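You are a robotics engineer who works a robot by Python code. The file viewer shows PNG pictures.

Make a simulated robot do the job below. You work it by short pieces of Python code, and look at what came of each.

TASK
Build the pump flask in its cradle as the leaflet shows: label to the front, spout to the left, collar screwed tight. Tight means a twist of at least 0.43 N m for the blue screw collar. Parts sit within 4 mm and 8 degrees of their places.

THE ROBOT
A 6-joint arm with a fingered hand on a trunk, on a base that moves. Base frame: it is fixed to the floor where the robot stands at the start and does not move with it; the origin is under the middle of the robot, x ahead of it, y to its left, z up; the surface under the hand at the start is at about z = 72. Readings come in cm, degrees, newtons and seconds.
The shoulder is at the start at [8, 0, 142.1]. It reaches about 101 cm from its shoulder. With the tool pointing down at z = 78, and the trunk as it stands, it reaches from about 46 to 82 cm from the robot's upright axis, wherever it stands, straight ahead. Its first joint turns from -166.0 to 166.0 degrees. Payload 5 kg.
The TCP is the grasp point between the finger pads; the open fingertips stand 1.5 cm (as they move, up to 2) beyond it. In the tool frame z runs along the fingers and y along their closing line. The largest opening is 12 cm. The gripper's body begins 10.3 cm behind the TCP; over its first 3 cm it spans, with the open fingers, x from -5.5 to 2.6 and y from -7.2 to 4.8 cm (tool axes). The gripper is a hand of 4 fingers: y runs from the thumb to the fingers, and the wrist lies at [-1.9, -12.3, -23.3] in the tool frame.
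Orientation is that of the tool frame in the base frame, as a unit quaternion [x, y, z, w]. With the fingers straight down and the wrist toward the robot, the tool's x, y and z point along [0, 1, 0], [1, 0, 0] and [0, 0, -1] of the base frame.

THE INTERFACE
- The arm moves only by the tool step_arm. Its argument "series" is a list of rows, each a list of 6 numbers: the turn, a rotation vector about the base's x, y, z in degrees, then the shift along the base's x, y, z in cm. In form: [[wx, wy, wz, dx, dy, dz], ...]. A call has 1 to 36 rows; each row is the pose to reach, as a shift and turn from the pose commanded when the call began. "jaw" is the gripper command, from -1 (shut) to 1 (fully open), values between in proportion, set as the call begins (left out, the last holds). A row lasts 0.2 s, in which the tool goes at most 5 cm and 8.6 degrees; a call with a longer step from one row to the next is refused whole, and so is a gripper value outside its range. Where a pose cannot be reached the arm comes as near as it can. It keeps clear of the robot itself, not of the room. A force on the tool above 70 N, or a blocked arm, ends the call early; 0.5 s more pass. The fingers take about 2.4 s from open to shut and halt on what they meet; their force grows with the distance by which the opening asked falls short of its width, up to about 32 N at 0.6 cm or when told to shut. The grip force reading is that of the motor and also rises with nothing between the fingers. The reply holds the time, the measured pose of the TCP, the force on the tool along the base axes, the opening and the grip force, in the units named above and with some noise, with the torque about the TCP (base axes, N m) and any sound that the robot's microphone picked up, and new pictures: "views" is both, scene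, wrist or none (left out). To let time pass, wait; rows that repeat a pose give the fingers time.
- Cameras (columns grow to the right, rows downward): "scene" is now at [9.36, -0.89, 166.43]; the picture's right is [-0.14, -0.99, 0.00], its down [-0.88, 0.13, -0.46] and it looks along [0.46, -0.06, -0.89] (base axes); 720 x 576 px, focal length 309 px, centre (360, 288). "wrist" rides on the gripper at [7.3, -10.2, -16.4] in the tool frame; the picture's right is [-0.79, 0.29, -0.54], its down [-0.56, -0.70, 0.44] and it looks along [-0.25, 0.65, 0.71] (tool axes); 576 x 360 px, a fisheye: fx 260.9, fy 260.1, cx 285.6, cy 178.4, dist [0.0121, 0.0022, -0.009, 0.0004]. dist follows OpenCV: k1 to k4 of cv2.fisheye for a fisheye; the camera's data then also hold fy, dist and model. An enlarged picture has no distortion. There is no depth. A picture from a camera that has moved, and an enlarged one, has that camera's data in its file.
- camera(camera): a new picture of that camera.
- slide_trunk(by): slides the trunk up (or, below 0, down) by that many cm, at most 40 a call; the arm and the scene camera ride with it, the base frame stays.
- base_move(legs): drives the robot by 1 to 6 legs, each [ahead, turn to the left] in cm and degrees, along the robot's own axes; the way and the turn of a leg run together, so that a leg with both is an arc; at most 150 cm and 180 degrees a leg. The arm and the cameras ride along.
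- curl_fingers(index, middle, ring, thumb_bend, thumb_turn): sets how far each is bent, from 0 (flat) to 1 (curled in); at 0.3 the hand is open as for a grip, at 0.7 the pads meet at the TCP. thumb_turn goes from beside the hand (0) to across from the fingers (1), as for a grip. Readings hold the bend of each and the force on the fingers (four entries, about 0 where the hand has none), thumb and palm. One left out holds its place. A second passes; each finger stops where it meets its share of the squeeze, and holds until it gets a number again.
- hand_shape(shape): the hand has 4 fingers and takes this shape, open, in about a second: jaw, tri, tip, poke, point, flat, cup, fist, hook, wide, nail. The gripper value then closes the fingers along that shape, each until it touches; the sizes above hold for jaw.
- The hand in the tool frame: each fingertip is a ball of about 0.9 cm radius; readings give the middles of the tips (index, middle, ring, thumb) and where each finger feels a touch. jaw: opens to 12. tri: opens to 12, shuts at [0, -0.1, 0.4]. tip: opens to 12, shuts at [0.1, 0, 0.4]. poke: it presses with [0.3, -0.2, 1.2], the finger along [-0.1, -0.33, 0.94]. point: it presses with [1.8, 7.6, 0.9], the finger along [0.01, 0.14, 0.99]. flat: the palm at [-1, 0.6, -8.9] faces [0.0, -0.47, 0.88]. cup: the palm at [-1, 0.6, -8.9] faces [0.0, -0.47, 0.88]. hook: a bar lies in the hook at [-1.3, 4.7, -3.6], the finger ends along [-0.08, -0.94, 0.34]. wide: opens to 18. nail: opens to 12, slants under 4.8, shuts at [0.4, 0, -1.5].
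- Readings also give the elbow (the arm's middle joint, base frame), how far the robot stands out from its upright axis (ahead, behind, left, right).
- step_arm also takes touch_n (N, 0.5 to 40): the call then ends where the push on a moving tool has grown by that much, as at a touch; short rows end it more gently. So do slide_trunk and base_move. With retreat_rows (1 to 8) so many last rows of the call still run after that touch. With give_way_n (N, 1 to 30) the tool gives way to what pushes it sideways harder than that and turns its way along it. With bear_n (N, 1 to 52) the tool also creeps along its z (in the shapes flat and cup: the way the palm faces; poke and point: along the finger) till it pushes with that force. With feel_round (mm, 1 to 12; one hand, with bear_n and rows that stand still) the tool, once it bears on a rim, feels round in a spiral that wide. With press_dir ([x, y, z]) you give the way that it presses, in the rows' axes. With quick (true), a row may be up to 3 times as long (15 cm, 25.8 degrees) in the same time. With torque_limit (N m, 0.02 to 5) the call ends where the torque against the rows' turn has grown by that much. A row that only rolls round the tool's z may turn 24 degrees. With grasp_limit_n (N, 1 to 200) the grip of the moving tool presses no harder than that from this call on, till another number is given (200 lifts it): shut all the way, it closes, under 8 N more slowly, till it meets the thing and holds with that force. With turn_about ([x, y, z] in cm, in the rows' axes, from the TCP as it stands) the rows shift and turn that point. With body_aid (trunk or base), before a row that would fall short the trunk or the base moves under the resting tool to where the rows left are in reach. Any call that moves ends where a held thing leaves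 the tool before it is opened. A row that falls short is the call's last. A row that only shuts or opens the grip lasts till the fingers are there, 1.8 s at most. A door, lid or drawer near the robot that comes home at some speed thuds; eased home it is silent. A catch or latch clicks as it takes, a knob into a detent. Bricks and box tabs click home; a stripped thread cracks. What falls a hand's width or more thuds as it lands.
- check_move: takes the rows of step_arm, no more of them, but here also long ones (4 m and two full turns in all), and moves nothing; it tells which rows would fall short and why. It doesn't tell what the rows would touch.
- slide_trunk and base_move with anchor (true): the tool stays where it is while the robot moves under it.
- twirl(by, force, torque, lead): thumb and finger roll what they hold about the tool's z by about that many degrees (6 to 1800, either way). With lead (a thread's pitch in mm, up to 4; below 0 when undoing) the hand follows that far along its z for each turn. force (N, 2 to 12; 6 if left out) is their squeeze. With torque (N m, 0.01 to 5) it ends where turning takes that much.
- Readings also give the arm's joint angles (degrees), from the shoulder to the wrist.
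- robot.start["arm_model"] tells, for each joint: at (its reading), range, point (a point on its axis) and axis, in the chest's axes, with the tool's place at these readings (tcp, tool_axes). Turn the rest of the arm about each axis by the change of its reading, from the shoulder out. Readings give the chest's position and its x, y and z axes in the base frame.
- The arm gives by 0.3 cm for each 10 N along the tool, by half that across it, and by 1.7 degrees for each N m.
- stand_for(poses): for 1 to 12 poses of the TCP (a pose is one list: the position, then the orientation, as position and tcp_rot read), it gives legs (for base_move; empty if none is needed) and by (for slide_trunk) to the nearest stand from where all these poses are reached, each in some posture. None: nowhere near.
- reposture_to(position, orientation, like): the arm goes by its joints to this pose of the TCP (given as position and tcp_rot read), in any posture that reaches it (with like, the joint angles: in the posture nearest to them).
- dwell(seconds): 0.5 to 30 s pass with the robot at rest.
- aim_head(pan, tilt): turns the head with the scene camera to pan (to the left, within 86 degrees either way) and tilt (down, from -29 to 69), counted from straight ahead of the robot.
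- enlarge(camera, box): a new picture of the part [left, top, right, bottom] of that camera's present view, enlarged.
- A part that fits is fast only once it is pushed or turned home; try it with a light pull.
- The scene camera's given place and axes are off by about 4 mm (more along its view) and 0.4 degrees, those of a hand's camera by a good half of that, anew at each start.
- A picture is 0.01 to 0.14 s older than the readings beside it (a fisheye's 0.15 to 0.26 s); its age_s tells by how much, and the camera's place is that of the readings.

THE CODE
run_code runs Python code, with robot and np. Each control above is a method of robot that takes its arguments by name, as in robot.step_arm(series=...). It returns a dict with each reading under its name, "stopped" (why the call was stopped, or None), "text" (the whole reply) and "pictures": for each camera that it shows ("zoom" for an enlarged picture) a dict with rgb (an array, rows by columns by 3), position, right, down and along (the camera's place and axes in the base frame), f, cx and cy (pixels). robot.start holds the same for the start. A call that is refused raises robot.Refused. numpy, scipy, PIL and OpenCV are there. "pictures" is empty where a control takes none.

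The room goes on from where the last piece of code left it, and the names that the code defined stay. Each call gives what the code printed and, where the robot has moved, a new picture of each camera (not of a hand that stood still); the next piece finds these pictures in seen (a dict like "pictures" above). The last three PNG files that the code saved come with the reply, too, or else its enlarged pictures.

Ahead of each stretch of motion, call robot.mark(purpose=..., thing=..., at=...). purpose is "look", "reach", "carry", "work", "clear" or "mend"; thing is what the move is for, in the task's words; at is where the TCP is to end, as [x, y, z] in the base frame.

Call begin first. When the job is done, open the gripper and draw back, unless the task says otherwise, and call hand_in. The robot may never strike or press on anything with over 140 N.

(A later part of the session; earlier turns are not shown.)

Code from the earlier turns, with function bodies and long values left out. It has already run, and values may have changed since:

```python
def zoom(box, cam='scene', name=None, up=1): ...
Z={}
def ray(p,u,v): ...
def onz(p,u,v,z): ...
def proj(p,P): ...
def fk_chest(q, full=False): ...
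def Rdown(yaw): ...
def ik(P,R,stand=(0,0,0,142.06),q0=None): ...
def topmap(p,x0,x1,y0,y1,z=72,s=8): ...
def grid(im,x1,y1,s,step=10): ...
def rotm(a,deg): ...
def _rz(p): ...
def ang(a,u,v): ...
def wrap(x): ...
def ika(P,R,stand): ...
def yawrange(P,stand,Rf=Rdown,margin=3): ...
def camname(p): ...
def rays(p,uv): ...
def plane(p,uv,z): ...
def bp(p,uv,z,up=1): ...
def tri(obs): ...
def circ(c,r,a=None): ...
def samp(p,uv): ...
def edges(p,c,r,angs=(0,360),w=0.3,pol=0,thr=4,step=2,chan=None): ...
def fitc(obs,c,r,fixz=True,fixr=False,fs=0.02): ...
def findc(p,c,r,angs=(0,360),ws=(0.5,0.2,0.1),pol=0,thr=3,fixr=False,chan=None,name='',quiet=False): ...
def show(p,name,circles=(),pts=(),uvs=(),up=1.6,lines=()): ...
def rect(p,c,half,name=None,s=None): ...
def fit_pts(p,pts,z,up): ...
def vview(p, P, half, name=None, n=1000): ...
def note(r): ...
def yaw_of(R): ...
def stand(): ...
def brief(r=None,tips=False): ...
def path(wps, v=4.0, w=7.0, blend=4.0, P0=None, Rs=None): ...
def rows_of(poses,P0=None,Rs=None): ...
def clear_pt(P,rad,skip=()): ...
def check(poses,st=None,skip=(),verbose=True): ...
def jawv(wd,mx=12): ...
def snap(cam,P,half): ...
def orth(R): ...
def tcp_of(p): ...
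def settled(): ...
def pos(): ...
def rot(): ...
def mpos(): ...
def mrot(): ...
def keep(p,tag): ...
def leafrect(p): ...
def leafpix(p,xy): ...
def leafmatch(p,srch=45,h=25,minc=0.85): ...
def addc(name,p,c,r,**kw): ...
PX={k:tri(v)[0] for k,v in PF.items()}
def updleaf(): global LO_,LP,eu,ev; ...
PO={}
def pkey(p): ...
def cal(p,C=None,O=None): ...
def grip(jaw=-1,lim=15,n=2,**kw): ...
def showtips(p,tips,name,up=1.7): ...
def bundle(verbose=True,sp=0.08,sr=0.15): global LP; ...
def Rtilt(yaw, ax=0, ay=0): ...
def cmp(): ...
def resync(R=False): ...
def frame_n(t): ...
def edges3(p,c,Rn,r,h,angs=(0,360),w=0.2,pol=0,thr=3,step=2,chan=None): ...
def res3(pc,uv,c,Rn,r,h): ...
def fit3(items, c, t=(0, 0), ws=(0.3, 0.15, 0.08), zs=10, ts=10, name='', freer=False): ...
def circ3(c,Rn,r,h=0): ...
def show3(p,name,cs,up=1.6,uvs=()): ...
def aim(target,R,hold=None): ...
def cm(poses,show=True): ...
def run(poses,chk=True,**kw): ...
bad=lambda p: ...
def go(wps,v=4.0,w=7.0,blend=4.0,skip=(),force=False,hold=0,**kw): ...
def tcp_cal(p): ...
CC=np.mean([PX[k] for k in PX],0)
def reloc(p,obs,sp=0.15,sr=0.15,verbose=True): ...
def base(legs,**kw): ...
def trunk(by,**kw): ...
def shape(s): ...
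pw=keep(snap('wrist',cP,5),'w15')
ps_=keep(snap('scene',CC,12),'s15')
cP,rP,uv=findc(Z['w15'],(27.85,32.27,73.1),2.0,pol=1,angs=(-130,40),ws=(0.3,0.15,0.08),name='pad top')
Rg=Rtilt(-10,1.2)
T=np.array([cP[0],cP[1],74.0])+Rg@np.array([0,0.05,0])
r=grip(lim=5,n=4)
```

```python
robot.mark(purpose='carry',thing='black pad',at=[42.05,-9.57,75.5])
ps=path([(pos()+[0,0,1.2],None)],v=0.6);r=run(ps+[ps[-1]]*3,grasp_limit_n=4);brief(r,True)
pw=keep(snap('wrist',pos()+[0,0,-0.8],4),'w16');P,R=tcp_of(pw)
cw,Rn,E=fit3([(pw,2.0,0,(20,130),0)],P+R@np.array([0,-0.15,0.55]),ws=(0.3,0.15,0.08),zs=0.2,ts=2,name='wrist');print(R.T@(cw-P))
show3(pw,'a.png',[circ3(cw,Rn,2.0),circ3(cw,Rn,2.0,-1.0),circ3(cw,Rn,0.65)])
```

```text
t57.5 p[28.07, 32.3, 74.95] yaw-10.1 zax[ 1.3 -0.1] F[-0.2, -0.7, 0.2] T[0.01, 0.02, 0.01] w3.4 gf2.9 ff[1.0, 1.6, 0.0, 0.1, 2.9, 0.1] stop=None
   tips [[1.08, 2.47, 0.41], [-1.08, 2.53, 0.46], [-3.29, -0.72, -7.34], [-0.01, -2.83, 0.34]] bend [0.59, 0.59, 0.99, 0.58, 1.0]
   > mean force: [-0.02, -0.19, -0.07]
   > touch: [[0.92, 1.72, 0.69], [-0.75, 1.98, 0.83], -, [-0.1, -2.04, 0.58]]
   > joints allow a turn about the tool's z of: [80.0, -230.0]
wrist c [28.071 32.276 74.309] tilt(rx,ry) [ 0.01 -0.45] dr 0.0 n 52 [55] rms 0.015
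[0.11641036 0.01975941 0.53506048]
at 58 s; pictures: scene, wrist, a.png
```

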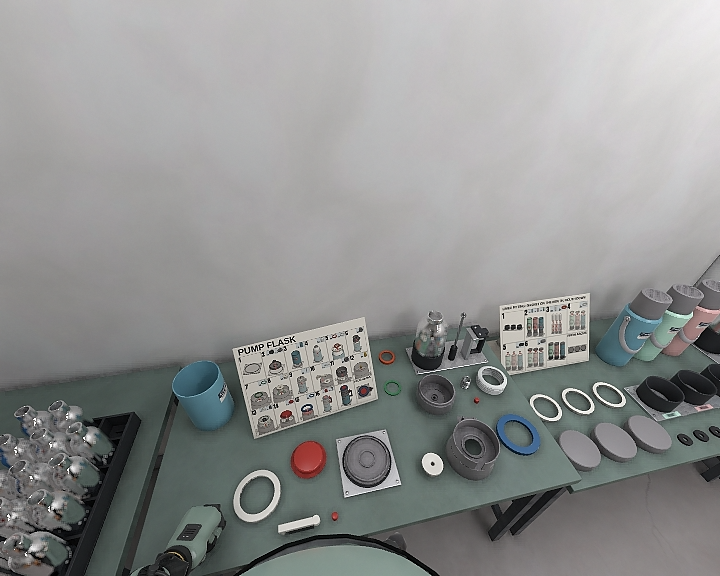

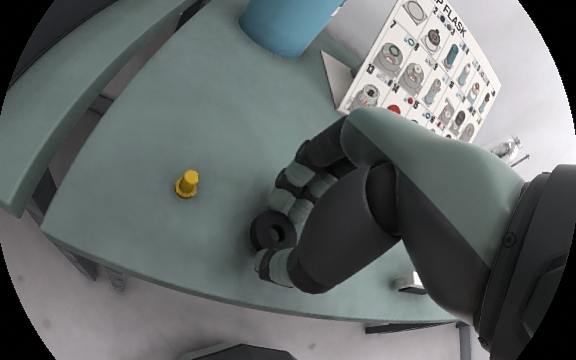

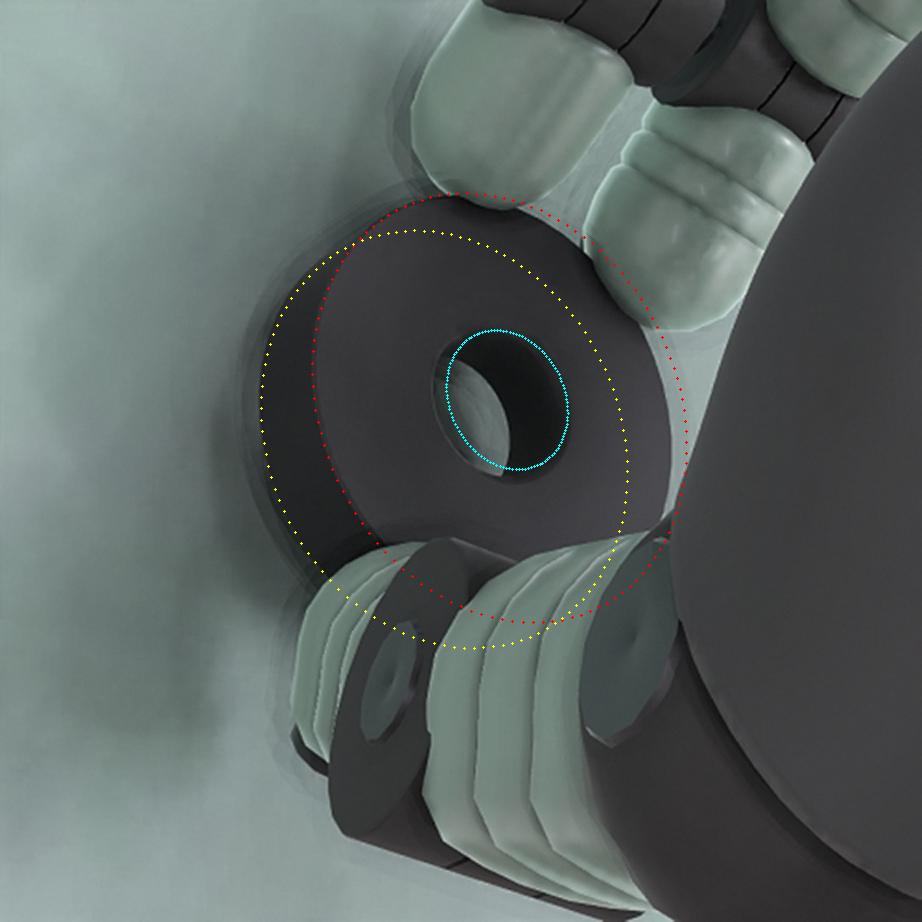

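```python
HOLD=np.array([0.1,-0.1,0.7]);AXc=np.array([42.05,-9.57])
Rp=Rtilt(-65,1.2);T=aim([AXc[0],AXc[1],75.6],Rp);print(T)
resync()
robot.mark(purpose='carry',thing='black pad',at=[T[0],T[1],75.4])
r=go([([30,30,79],Rtilt(-14,1.2)),([40,8,79.3],Rtilt(-42,1.2)),(T+[0,0.5,2.6],Rp),(T,Rp)],v=4.0,blend=4,hold=3);cmp()
pw=keep(snap('wrist',T+[0,0,-1.5],5),'w17');ps_=keep(snap('scene',T+[0,0,-1.5],9),'s17');P,R=tcp_of(pw)
ring=[circ((AXc[0],AXc[1],74.0),2.4),circ((AXc[0],AXc[1],73.55),2.4)]
cw=P+R@HOLD
show3(pw,'a.png',[circ(cw,2.0),circ(cw-[0,0,1],2.0)]+ring);show3(ps_,'b.png',[circ(cw,2.0),circ(cw-[0,0,1],2.0)]+ring)
```

```text
[41.99542632 -9.68958653 76.30194072]
n 15 joint margin (np.float64(8.3), 6, [-36.0, -7.0, 0.0, 105.0, -36.0, -85.0, 70.0]) arm clear (np.float64(10.0), 6, 'palm', 'spout') open-finger clear (np.float64(2.2), 8, 'spout')
t61.2 p[42.09, -9.4, 76.28] yaw-65.2 zax[ 0.4 -0.8] F[0.1, 0.0, 0.5] T[0.02, 0.0, 0.01] w3.46 gf4.1 ff[1.2, 2.2, 0.1, 0.1, 3.4, 0.1] stop=None
   > mean force: [0.28, -0.11, -0.56]
   > touch: [[0.88, 1.79, 0.7], [-0.7, 1.73, 0.72], -, [0.04, -1.97, 0.53]]
   > joints allow a turn about the tool's z of: [80.0, -200.0]
cmd [42.   -9.69 76.3 ] read-cmd [ 0.09  0.29 -0.02] cam-cmd [ 0.19  0.53 -0.07] fk-cmd [ 0.22  0.3  -0.07] rot cam-cmd [ 0.18  0.09 -0.11] rot read-cmd [ 0.24  0.08 -0.18] [-9.08, 0.01, 142.11] [-8.79, -0.02, 0.1]
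at 61 s; pictures: scene, wrist, a.png, b.png
```

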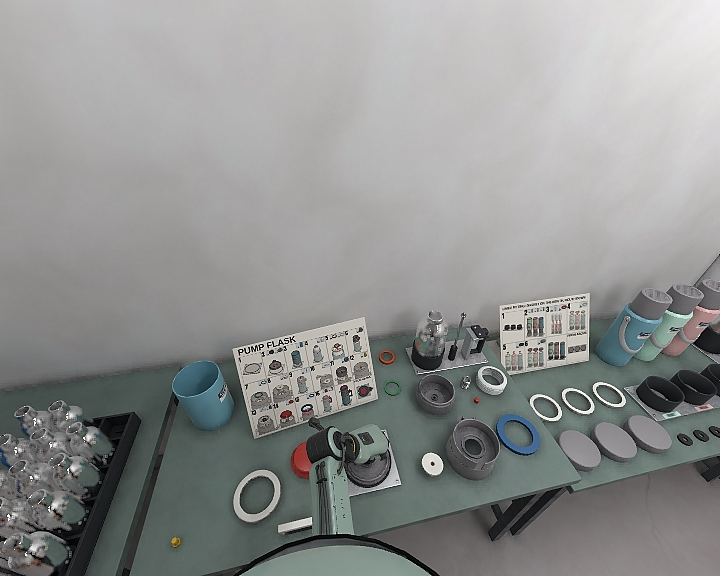

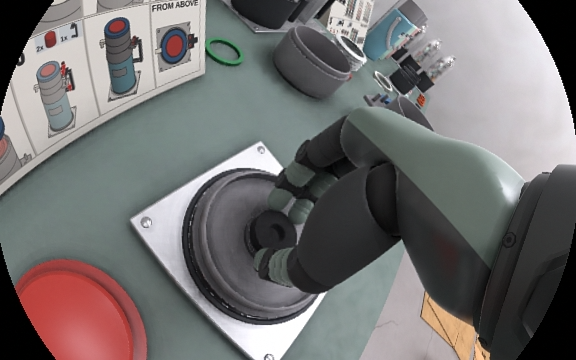

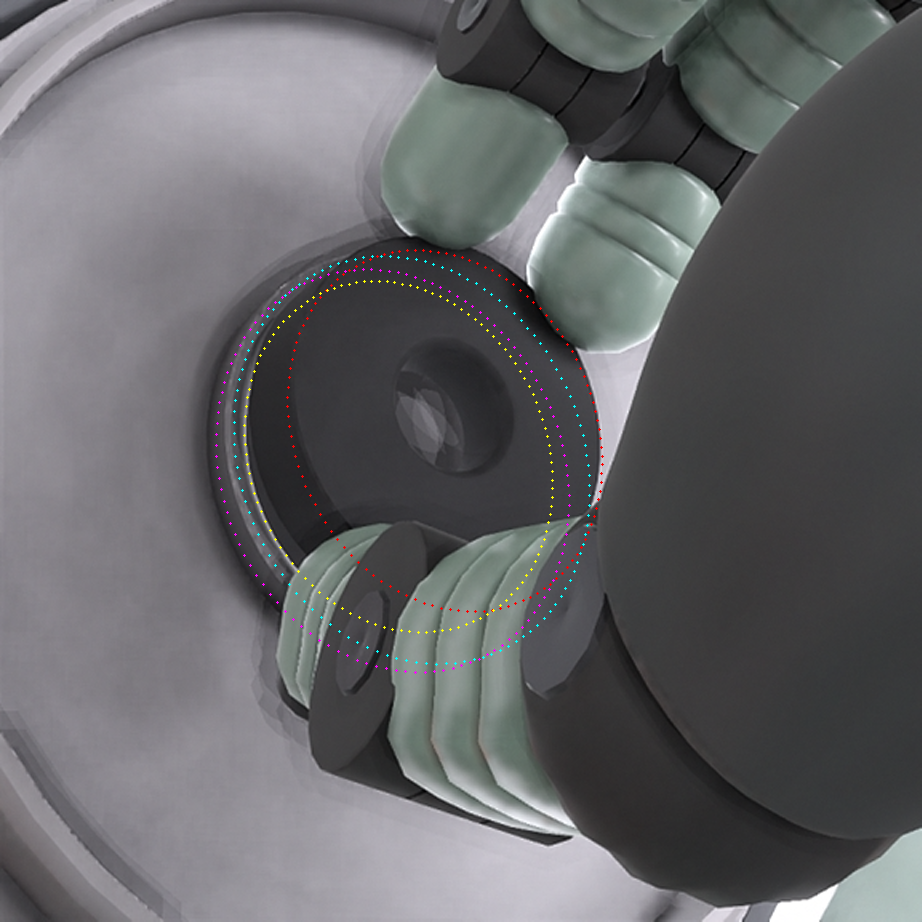

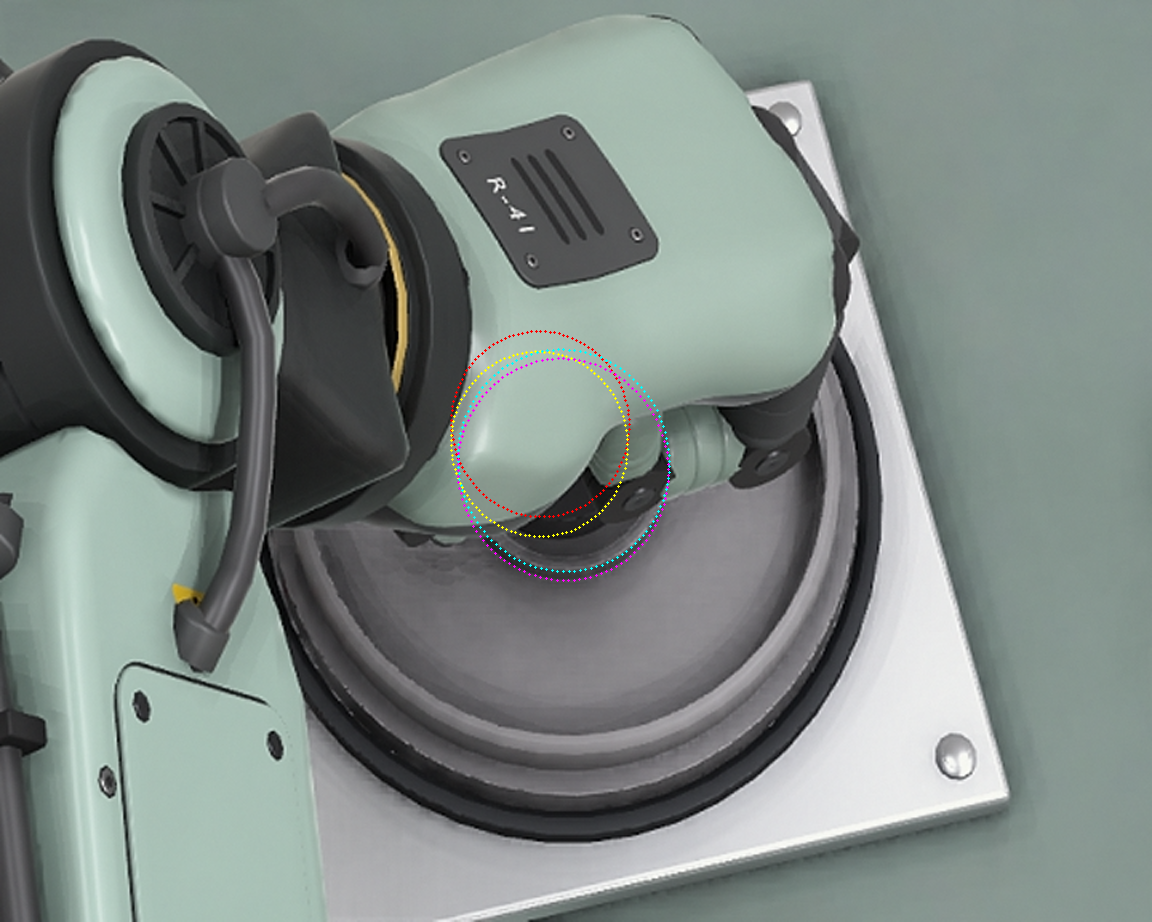

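```python
resync()
pw2=keep(snap('wrist',(42.05,-9.57,74),9),'w17b')
ct,Rt,E=fit3([(pw2,5.9,0,(-70,140),1)],(42.05,-9.4,74.55),ws=(0.35,0.15,0.08),zs=0.3,ts=0.2,name='disc')
cp,Rn,E2=fit3([(pw,2.0,0,[(-75,-50),(170,215)],1),(pw,2.0,-1.0,(-15,75),1)],P+R@HOLD+[0.05,-0.1,0],ws=(0.2,0.1,0.06),zs=0.1,ts=1,name='pad');print('hold',R.T@(cp-P),'offset',ct-cp)
show3(pw,'a.png',[circ3(cp,Rn,2.0),circ3(cp,Rn,2.0,-1),circ3(ct,Rt,2.4,-0.55),circ3(ct,Rt,2.4,-1.0)],uvs=E2);show3(pw2,'b.png',[circ3(ct,Rt,5.9)],uvs=E)
```

```text
disc c [42.147 -9.422 74.642] tilt(rx,ry) [-0.    0.03] dr 0.0 n 93 [97] rms 0.008
pad c [42.357 -9.176 75.491] tilt(rx,ry) [-0.11 -0.56] dr -0.0 n 60 [26, 45] rms 0.02
hold [0.14758605 0.07555582 0.7460259 ] offset [-0.20950437 -0.2468166  -0.84935798]
at 61 s; pictures: a.png, b.png
```

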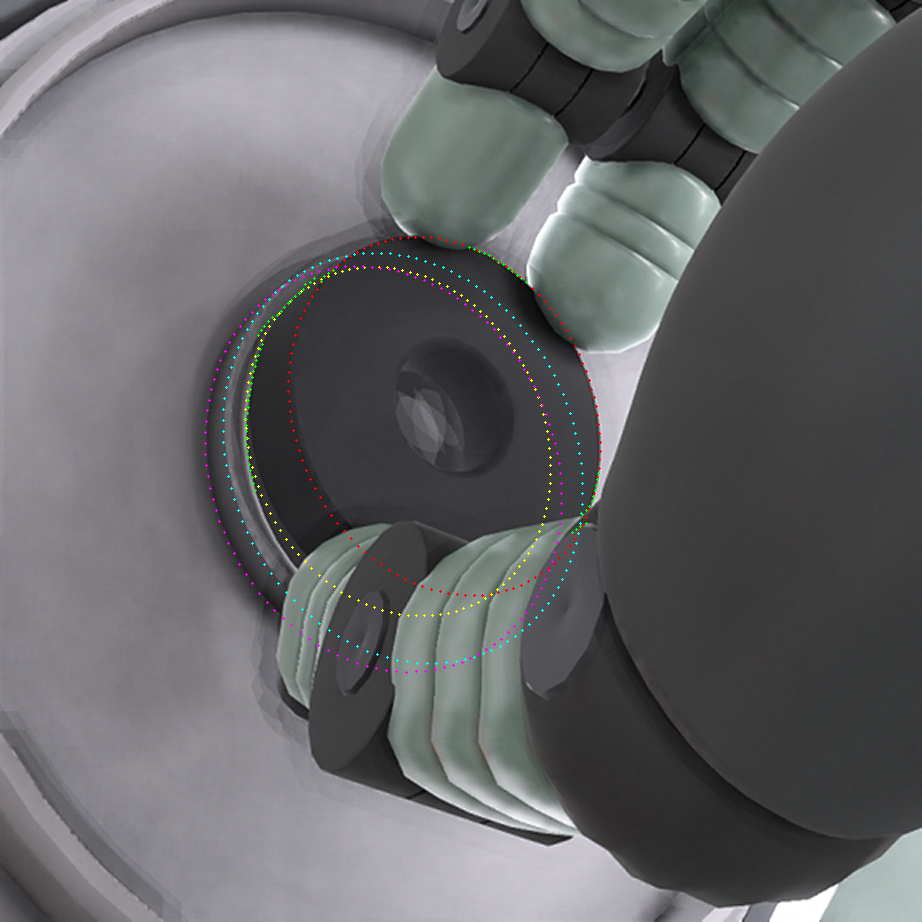

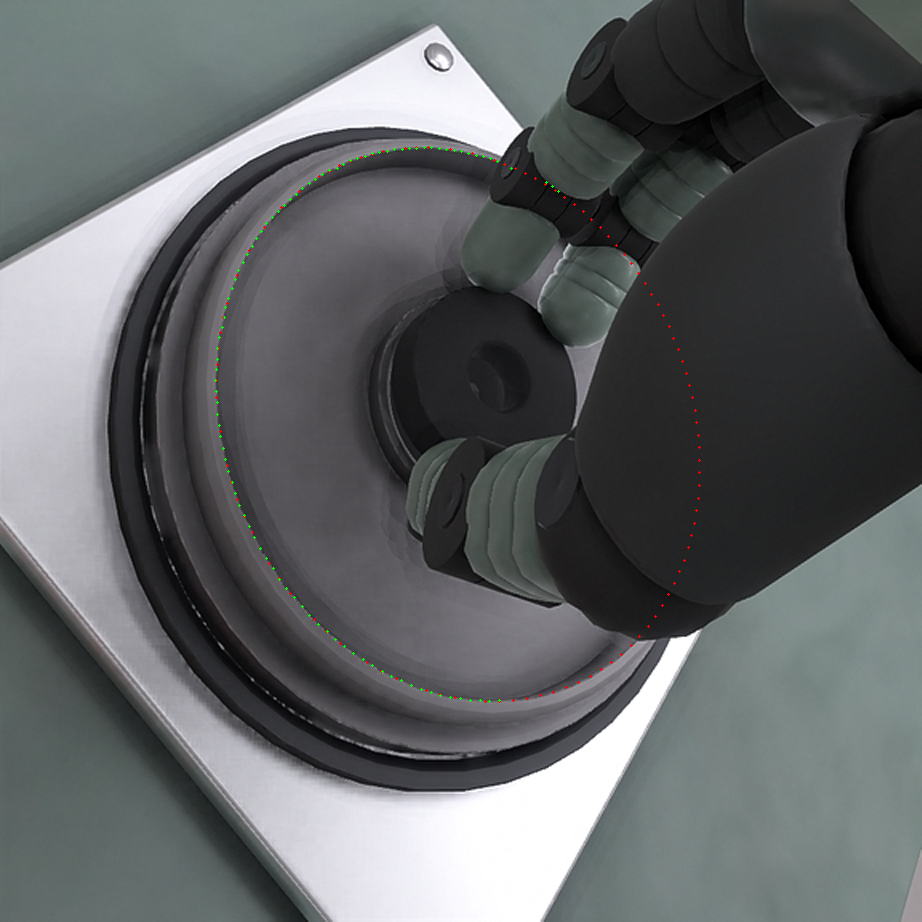

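```python
P0=pos();d=np.array([-0.2,-0.25,0])
r=run([(P0+d*0.7+[0,0,-0.05],rot()),(P0+d+[0,0,-0.15],rot())]+path([(P0+d+[0,0,-1.3],None)],v=0.22,P0=P0+d+[0,0,-0.15]),touch_n=2,chk=False);brief(r,True)
r=note(robot.dwell(seconds=0.5));cmp()
pw=keep(snap('wrist',(42.05,-9.57,74),8),'w18');P,R=tcp_of(pw)
ct,Rt,E=fit3([(pw,5.9,0,(-70,140),1)],(42.1,-9.45,74.6),ws=(0.35,0.15,0.08),zs=0.3,ts=0.2,name='disc')
cp,Rn,E2=fit3([(pw,2.0,0,[(-75,-50),(170,215)],1),(pw,2.0,-1.0,(-15,75),1)],P+R@[0.15,0.07,0.74],ws=(0.15,0.1,0.06),zs=0.1,ts=1,name='pad');print('offset',ct-cp)
show3(pw,'a.png',[circ3(cp,Rn,2.0),circ3(ct,Rt,2.4,-0.55),circ3(ct,Rt,2.4,-1.0)])
```

```text
t63.2 p[41.78, -9.64, 75.76] yaw-65.0 zax[ 0.5 -1.1] F[0.0, 1.0, 1.6] T[-0.02, -0.02, 0.01] w3.46 gf3.7 ff[1.1, 3.1, 0.0, 0.1, 3.9, 0.1] stop=stopped in row 7: the force on the tool changed by as much as was asked; the commanded pose now lies on the row's line, as far along as the tool got
   tips [[1.08, 2.47, 0.41], [-1.07, 2.32, 0.41], [-3.26, -0.68, -7.4], [0.11, -2.83, 0.38]] bend [0.6, 0.6, 1.0, 0.58, 1.0]
   > touch: [[0.93, 1.8, 0.73], [-0.7, 1.75, 0.56], -, [0.04, -2.0, 0.63]]
   > joints allow a turn about the tool's z of: [80.0, -210.0]
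   > stopped in row 7: the force on the tool changed by as much as was asked; the commanded pose now lies on the row's line, as far along as the tool got
cmd [41.77 -9.4  75.77] read-cmd [ 0.02 -0.25 -0.  ] cam-cmd [ 0.01 -0.    0.  ] fk-cmd [ 0.12 -0.31 -0.04] rot cam-cmd [ 0.03 -0.   -0.02] rot read-cmd [ 0.09 -0.03  0.05] [-9.06, 0.02, 142.11] [-8.79, -0.02, 0.1]
disc c [42.027 -9.409 74.635] tilt(rx,ry) [0.06 0.04] dr 0.0 n 95 [98] rms 0.009
pad c [41.899 -9.352 75.112] tilt(rx,ry) [-1.07  0.15] dr 0.0 n 49 [19, 30] rms 0.01
offset [ 0.12810722 -0.05761128 -0.47736665]
at 64 s; pictures: scene, wrist, a.png
```

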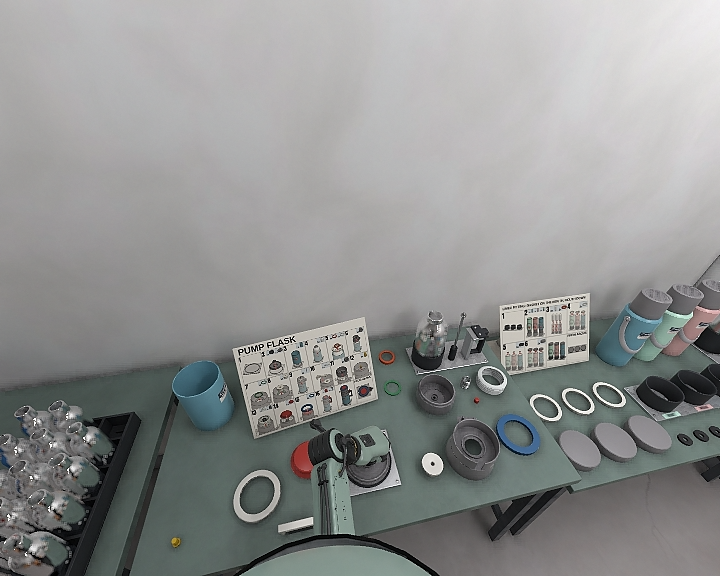

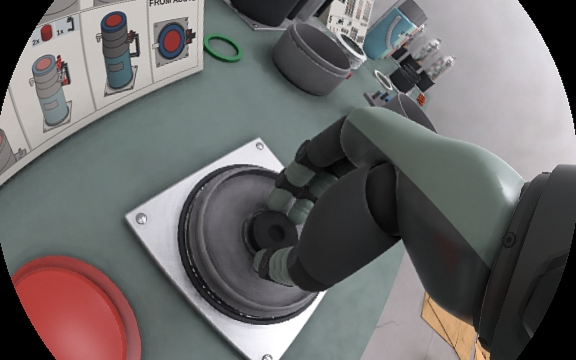

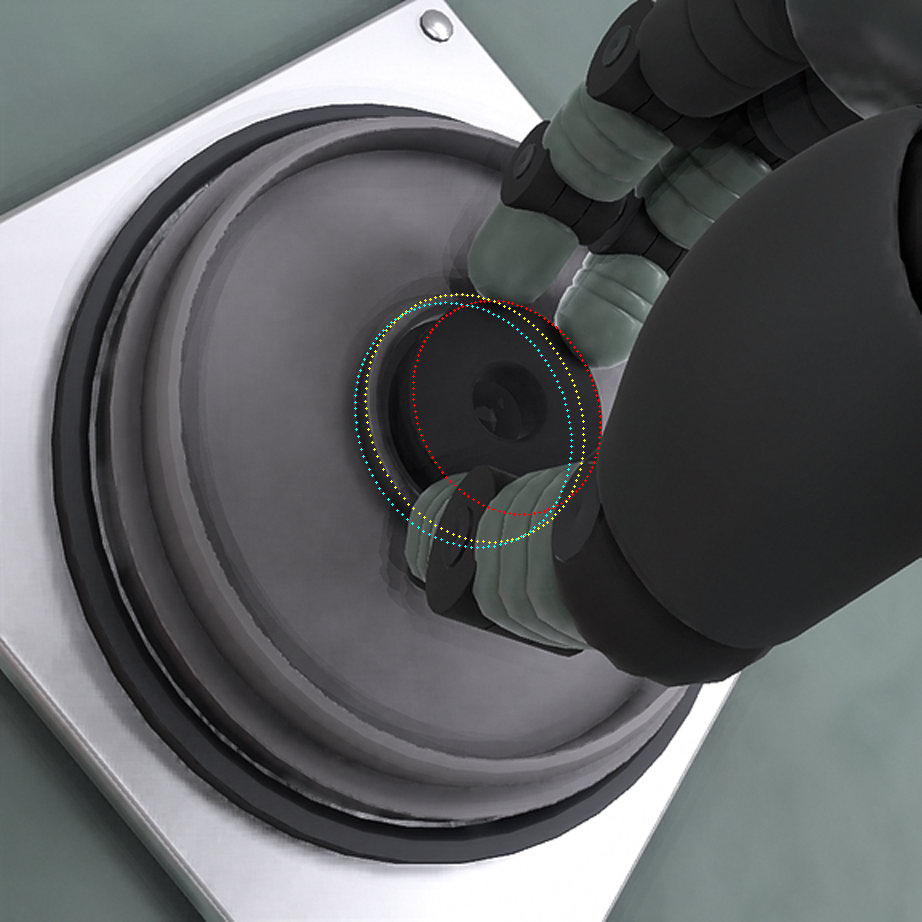

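```python
P0=pos();d=np.array([0.13,-0.05,0])
r=run([(P0+d+[0,0,0.03],rot())]+[(P0+d+[0,0,-z],rot()) for z in (0.1,0.22,0.34,0.46)],touch_n=2.5,chk=False);brief(r,True)
robot.mark(purpose='clear',thing='black pad',at=(pos()+[0,0,6]).tolist())
r=run([(pos(),rot())]*1,jaw=jawv(5.2));brief(r)
r=go([(pos()+[0,0,6],Rdown(-63))],v=3,hold=2)
pw=keep(snap('wrist',(42.05,-9.57,74),8),'w19');ps_=keep(snap('scene',(42.05,-9.57,74),8),'s19')
ct,Rt,E=fit3([(pw,5.9,0,(-70,140),1)],(42.1,-9.45,74.6),ws=(0.35,0.15,0.08),zs=0.3,ts=0.2,name='disc')
show3(pw,'a.png',[circ3(ct,Rt,2.0,0.0),circ3(ct,Rt,2.4,-1.0)]);show(ps_,'b.png',[((42.05,-9.57,74.55),2.0)])
```

```text
t65.0 p[42.07, -9.65, 75.85] yaw-65.3 zax[ 0.4 -1.1] F[0.2, 1.0, 1.3] T[-0.02, 0.01, 0.0] w3.42 gf3.7 ff[0.8, 2.6, 0.0, 0.0, 3.8, 0.1] stop=stopped in row 4: the force on the tool changed by as much as was asked; the commanded pose now lies on the row's line, as far along as the tool got
   tips [[1.05, 2.42, 0.45], [-1.07, 2.32, 0.41], [-3.26, -0.68, -7.4], [0.09, -2.82, 0.2]] bend [0.6, 0.6, 1.0, 0.58, 1.0]
   > touch: [[0.93, 1.74, 0.86], [-0.65, 1.82, 0.6], -, [-0.13, -2.07, 0.61]]
   > joints allow a turn about the tool's z of: [80.0, -210.0]
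   > stopped in row 4: the force on the tool changed by as much as was asked; the commanded pose now lies on the row's line, as far along as the tool got
t66.6 p[41.91, -9.87, 75.65] yaw-65.0 zax[ 0.4 -1. ] F[0.0, -0.4, -0.2] T[-0.04, 0.01, 0.0] w5.27 gf0.1 ff[0.0, 0.1, 0.0, 0.0, 0.0, 0.0] stop=None
   > mean force: [-0.19, 0.34, 0.33]
   > joints allow a turn about the tool's z of: [80.0, -210.0]
n 3 joint margin (np.float64(11.8), 1, [-1.0, -4.0, 0.0, 104.0, -33.0, -84.0, 63.0]) arm clear (np.float64(12.0), 0, 'palm', 'table') open-finger clear (999,)
t67.7 p[41.99, -9.69, 81.79] yaw-62.7 zax[ 0.4 -0. ] F[0.2, 0.3, -0.3] T[-0.05, -0.02, 0.0] w5.25 gf0.1 ff[0.0, 0.0, 0.1, 0.0, 0.1, 0.0] stop=None
   > mean force: [-0.2, -0.01, 0.32]
   > joints allow a turn about the tool's z of: [50.0, -160.0]
disc c [41.907 -9.564 74.681] tilt(rx,ry) [0.04 0.01] dr 0.0 n 105 [105] rms 0.007
at 68 s; pictures: scene, wrist, a.png, b.png
```

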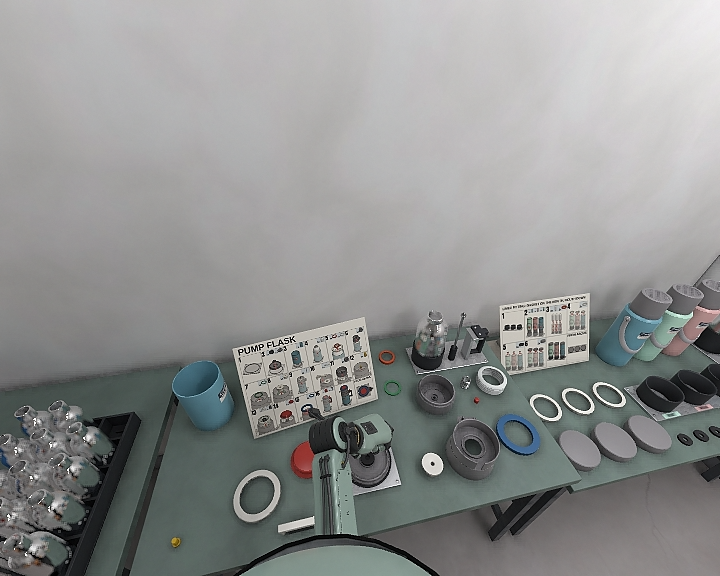

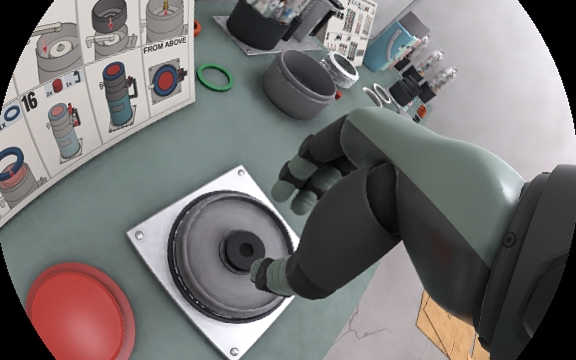

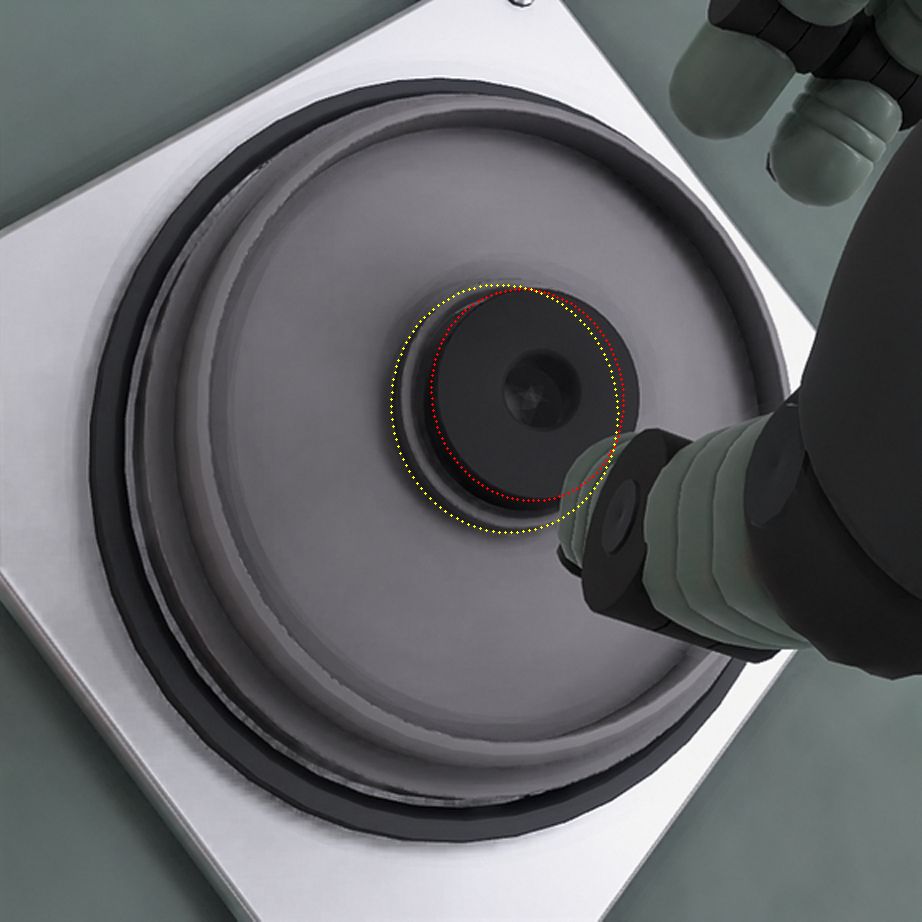

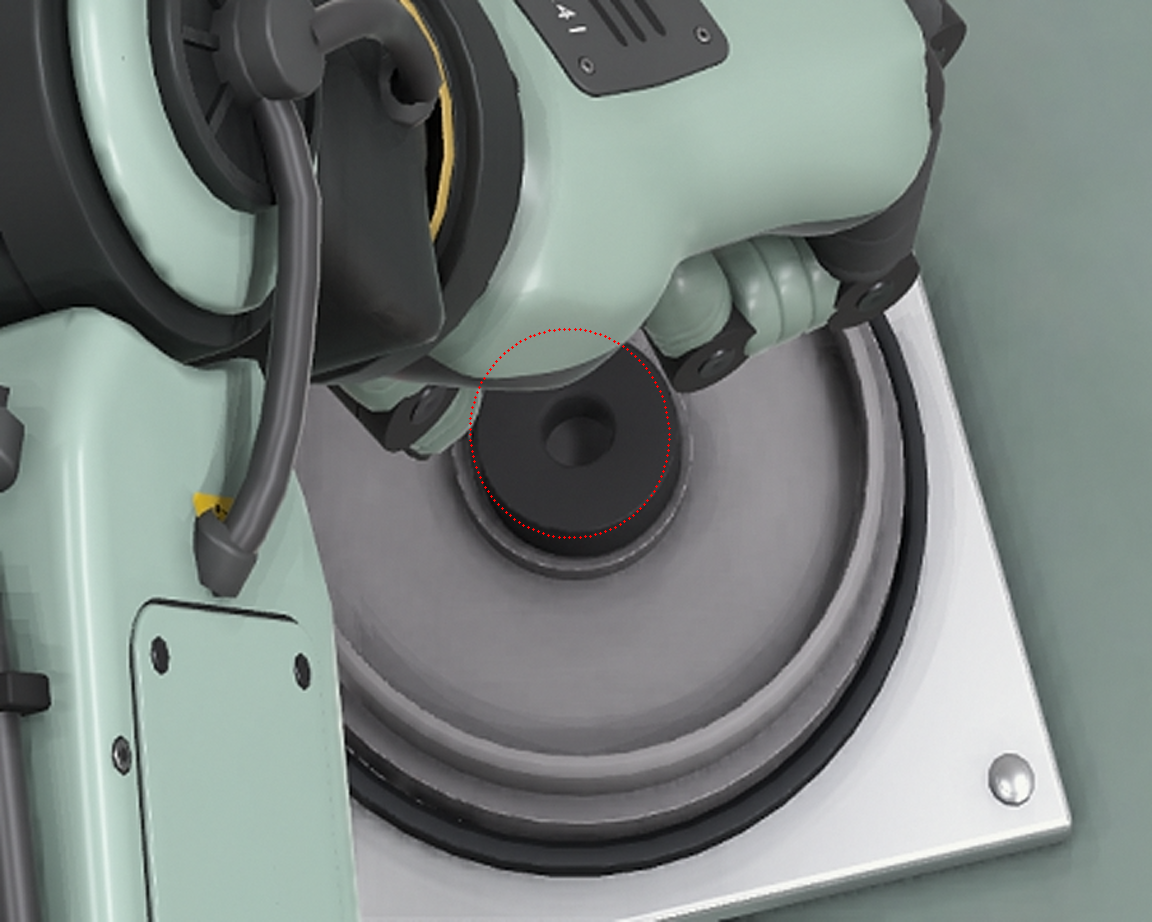

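```python
pw=keep(snap('wrist',(41.9,-9.57,74.6),3.2),'w19b');ps_=keep(snap('scene',(42.05,-9.57,74),3.5),'s19b')
for p in (pw,Z['w19']): PO[pkey(p)]=np.r_[np.array([42.05,-9.57,74.55])-ct,0,0,0]
def gam(p,g=0.55):
    q=dict(p);q['rgb']=(255*np.clip((p['rgb']/255.)**g*1.25-0.15,0,1)).astype(np.uint8);q.pop('_f',None);return q
cp,Rn,E=fit3([(gam(pw),2.0,0,(0,360),1),(gam(ps_),2.0,0,(100,300),0)],(42.1,-9.7,74.75),ws=(0.2,0.1,0.06),zs=2,ts=20,name='pad')
show3(gam(pw),'a.png',[circ3(cp,Rn,2.0),circ((42.05,-9.57,74.0),2.4)],uvs=E[:1]);show3(gam(ps_),'b.png',[circ3(cp,Rn,2.0),circ((42.05,-9.57,74.0),2.4)],uvs=E[1:])
```

```text
pad c [42.005 -9.729 74.627] tilt(rx,ry) [-5.68  7.34] dr 0.0 n 191 [111, 91] rms 0.011
at 68 s; pictures: a.png, b.png
```

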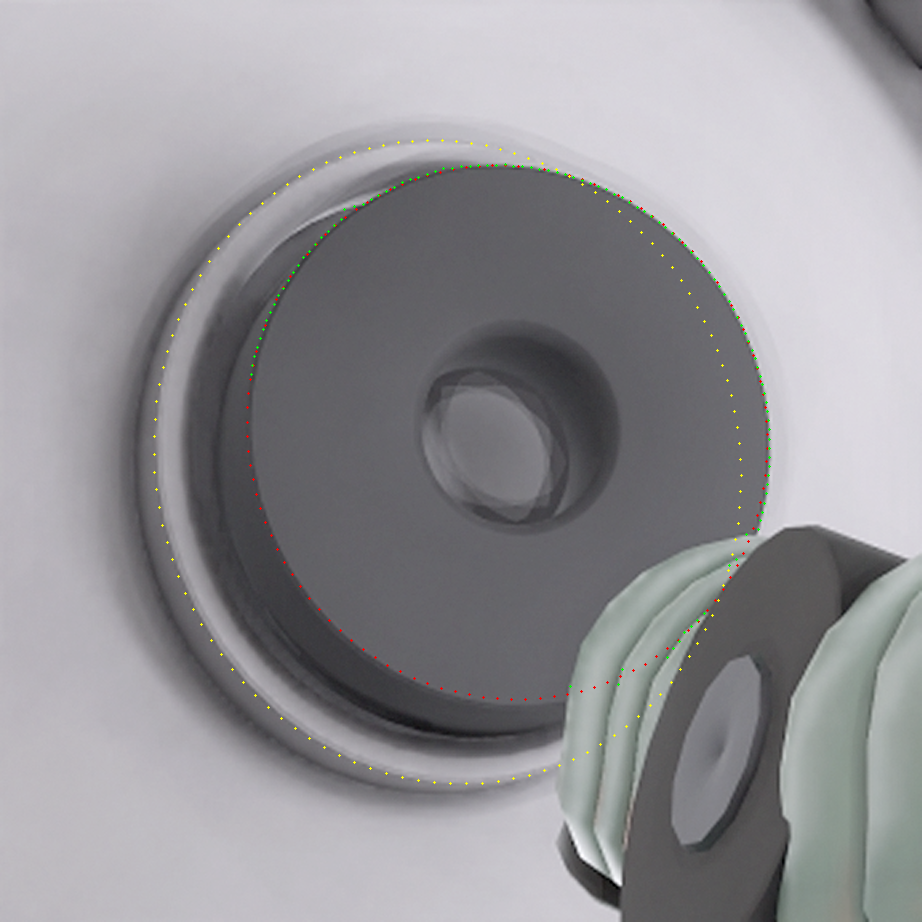

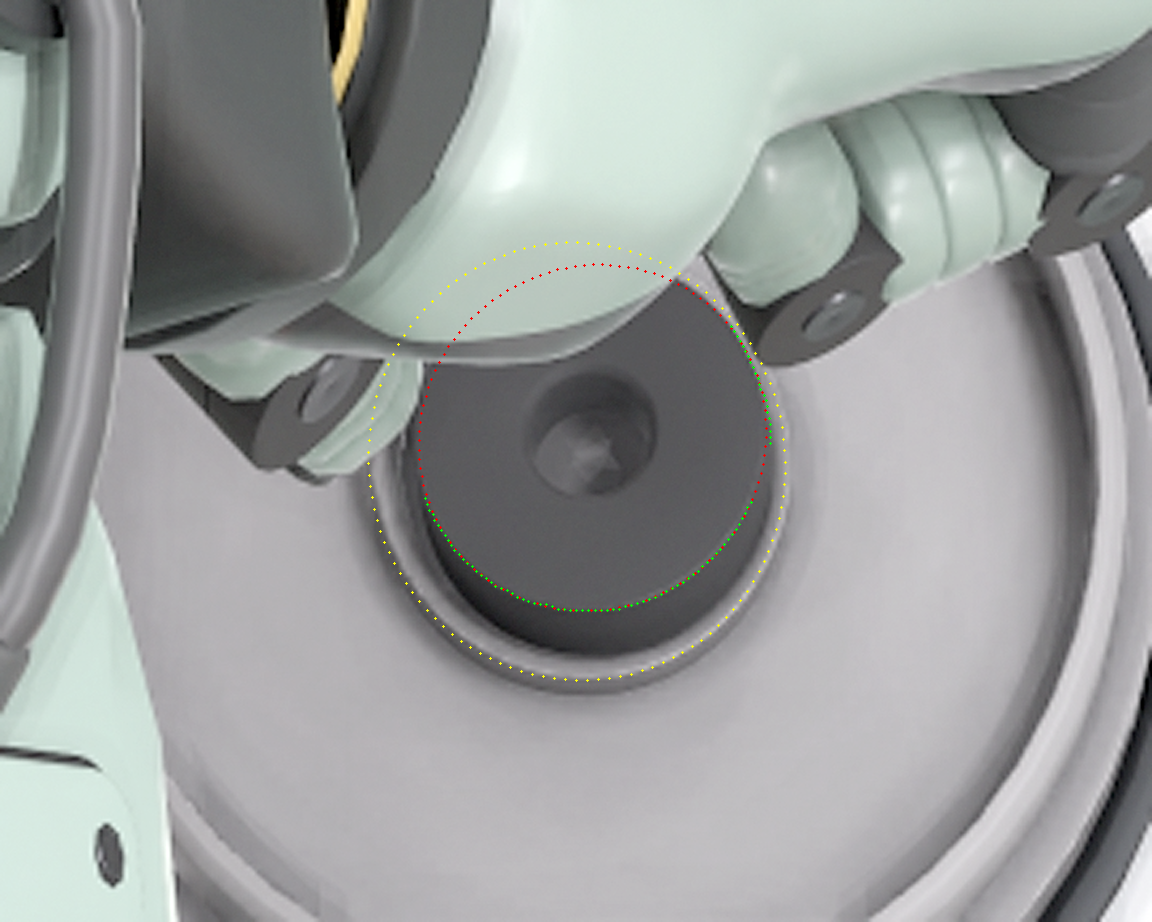

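```python
PO.clear();resync()
Rq=Rdown(-63);tipT=np.array([0.39,0.1,0.35])
a=np.radians(228);B=np.array([42.0+1.45*np.cos(a),-9.73+1.45*np.sin(a),74.9+0.9])
robot.mark(purpose='mend',thing='black pad',at=(B-Rq@tipT).tolist())
r=shape('poke');tipT=np.array(r['fingertips'][0]);T=B-Rq@tipT
r=go([(T+[0,0,0.9],Rq)],v=2.5)
r=go([(T+[0,0,-0.9],Rq)],v=0.25,touch_n=2.5);brief(r,True)
P0=pos();d=-0.3*np.array([np.cos(a),np.sin(a),0])
r=run([(P0+d*t,rot()) for t in (0,0.25,0.5,0.75,1,1)],bear_n=4);brief(r,True)
robot.mark(purpose='clear',thing='black pad',at=(pos()+[0,0,8]).tolist())
r=go([(pos()+[0,0,3],None),(pos()+[2,5,9],Rdown(-55))],v=3.5,hold=3)
pw=keep(snap('wrist',(42.05,-9.57,74),8),'w20');ps_=keep(snap('scene',(42.05,-9.57,74),3.5),'s20')
show(gam(ps_),'b.png',[((42.05,-9.57,74.55),2.0)]);show(gam(pw),'a.png',[((42.05,-9.57,74.55),2.0)])
```

```text
t69.3 p[42.01, -9.66, 81.79] yaw-62.7 zax[0.3 0.1] F[-0.6, 0.0, -0.9] T[-0.02, 0.01, -0.03] w0.0 gf0.1 ff[0.0, 0.0, 0.1, 0.1, 0.0, 0.1] stop=None
   tips [[0.5, -0.46, 0.18], [-1.19, -0.46, -5.03], [-3.29, -0.79, -5.93], [2.11, 0.46, -4.28]] bend [0.72, 0.9, 0.92, 1.0, 0.84]
n 5 joint margin (np.float64(10.2), 4, [2.0, -5.0, 0.0, 100.0, -33.0, -77.0, 63.0]) arm clear (np.float64(11.4), 4, 'palm', 'table') open-finger clear (999,)
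t70.8 p[41.05, -11.75, 76.76] yaw-62.7 zax[0.3 0.1] F[-0.2, -0.6, 0.9] T[-0.01, 0.0, -0.04] w0.0 gf0.1 ff[0.0, 0.0, 0.1, 0.0, 0.1, 0.0] stop=None
   > joints allow a turn about the tool's z of: [70.0, -180.0]
n 10 joint margin (np.float64(10.2), 0, [2.0, -5.0, 0.0, 100.0, -33.0, -77.0, 63.0]) arm clear (np.float64(9.6), 9, 'palm', 'table') open-finger clear (999,)
t72.8 p[41.14, -11.67, 75.93] yaw-62.7 zax[0.3 0.1] F[0.1, -0.1, 1.7] T[0.02, -0.01, 0.02] w0.0 gf0.0 ff[2.2, 0.0, 0.1, 0.1, 0.0, 0.0] stop=stopped in row 7: the force on the tool changed by as much as was asked; the commanded pose now lies on the row's line, as far along as the tool got
   > touch: [[0.41, 0.03, 1.13], -, -, -]
   > joints allow a turn about the tool's z of: [80.0, -200.0]
   > stopped in row 7: the force on the tool changed by as much as was asked; the commanded pose now lies on the row's line, as far along as the tool got
t72.8 p[41.14, -11.67, 75.93] yaw-62.7 zax[0.3 0.1] F[0.1, -0.1, 1.7] T[0.02, -0.01, 0.02] w0.0 gf0.0 ff[2.2, 0.0, 0.1, 0.1, 0.0, 0.0] stop=stopped in row 7: the force on the tool changed by as much as was asked; the commanded pose now lies on the row's line, as far along as the tool got
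   tips [[0.41, -0.06, 0.41], [-1.2, -0.37, -5.58], [-3.29, -0.79, -6.46], [0.84, -0.41, -4.93]] bend [0.71, 0.93, 0.95, 1.0, 1.0]
   > touch: [[0.41, 0.03, 1.13], -, -, -]
   > joints allow a turn about the tool's z of: [80.0, -200.0]
   > stopped in row 7: the force on the tool changed by as much as was asked; the commanded pose now lies on the row's line, as far along as the tool got
t74.4 p[41.16, -11.55, 75.95] yaw-62.7 zax[ 0.4 -0. ] F[-0.8, -1.4, 5.0] T[0.02, -0.02, 0.0] w0.0 gf0.1 ff[4.6, 0.0, 0.0, 0.0, 0.1, 0.0] stop=None
   tips [[0.35, 0.09, 0.44], [-1.2, -0.37, -5.58], [-3.29, -0.79, -6.46], [0.84, -0.41, -4.93]] bend [0.71, 0.93, 0.95, 1.0, 1.0]
   > touch: [[0.4, 0.06, 1.07], -, -, -]
   > joints allow a turn about the tool's z of: [80.0, -200.0]
n 6 joint margin (np.float64(10.3), 0, [2.0, -5.0, 0.0, 100.0, -33.0, -77.0, 63.0]) arm clear (np.float64(11.5), 0, 'palm', 'table') open-finger clear (np.float64(10.7), 4, 'spout')
t76.3 p[43.22, -6.57, 84.46] yaw-55.0 zax[0. 0.] F[0.7, 0.4, 0.3] T[0.04, 0.01, 0.01] w0.0 gf0.0 ff[0.0, 0.1, 0.1, 0.1, 0.1, 0.1] stop=None
   > mean force: [0.15, 0.06, -0.02]
   > joints allow a turn about the tool's z of: [50.0, -150.0]
at 76 s; pictures: scene, wrist, b.png, a.png
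```

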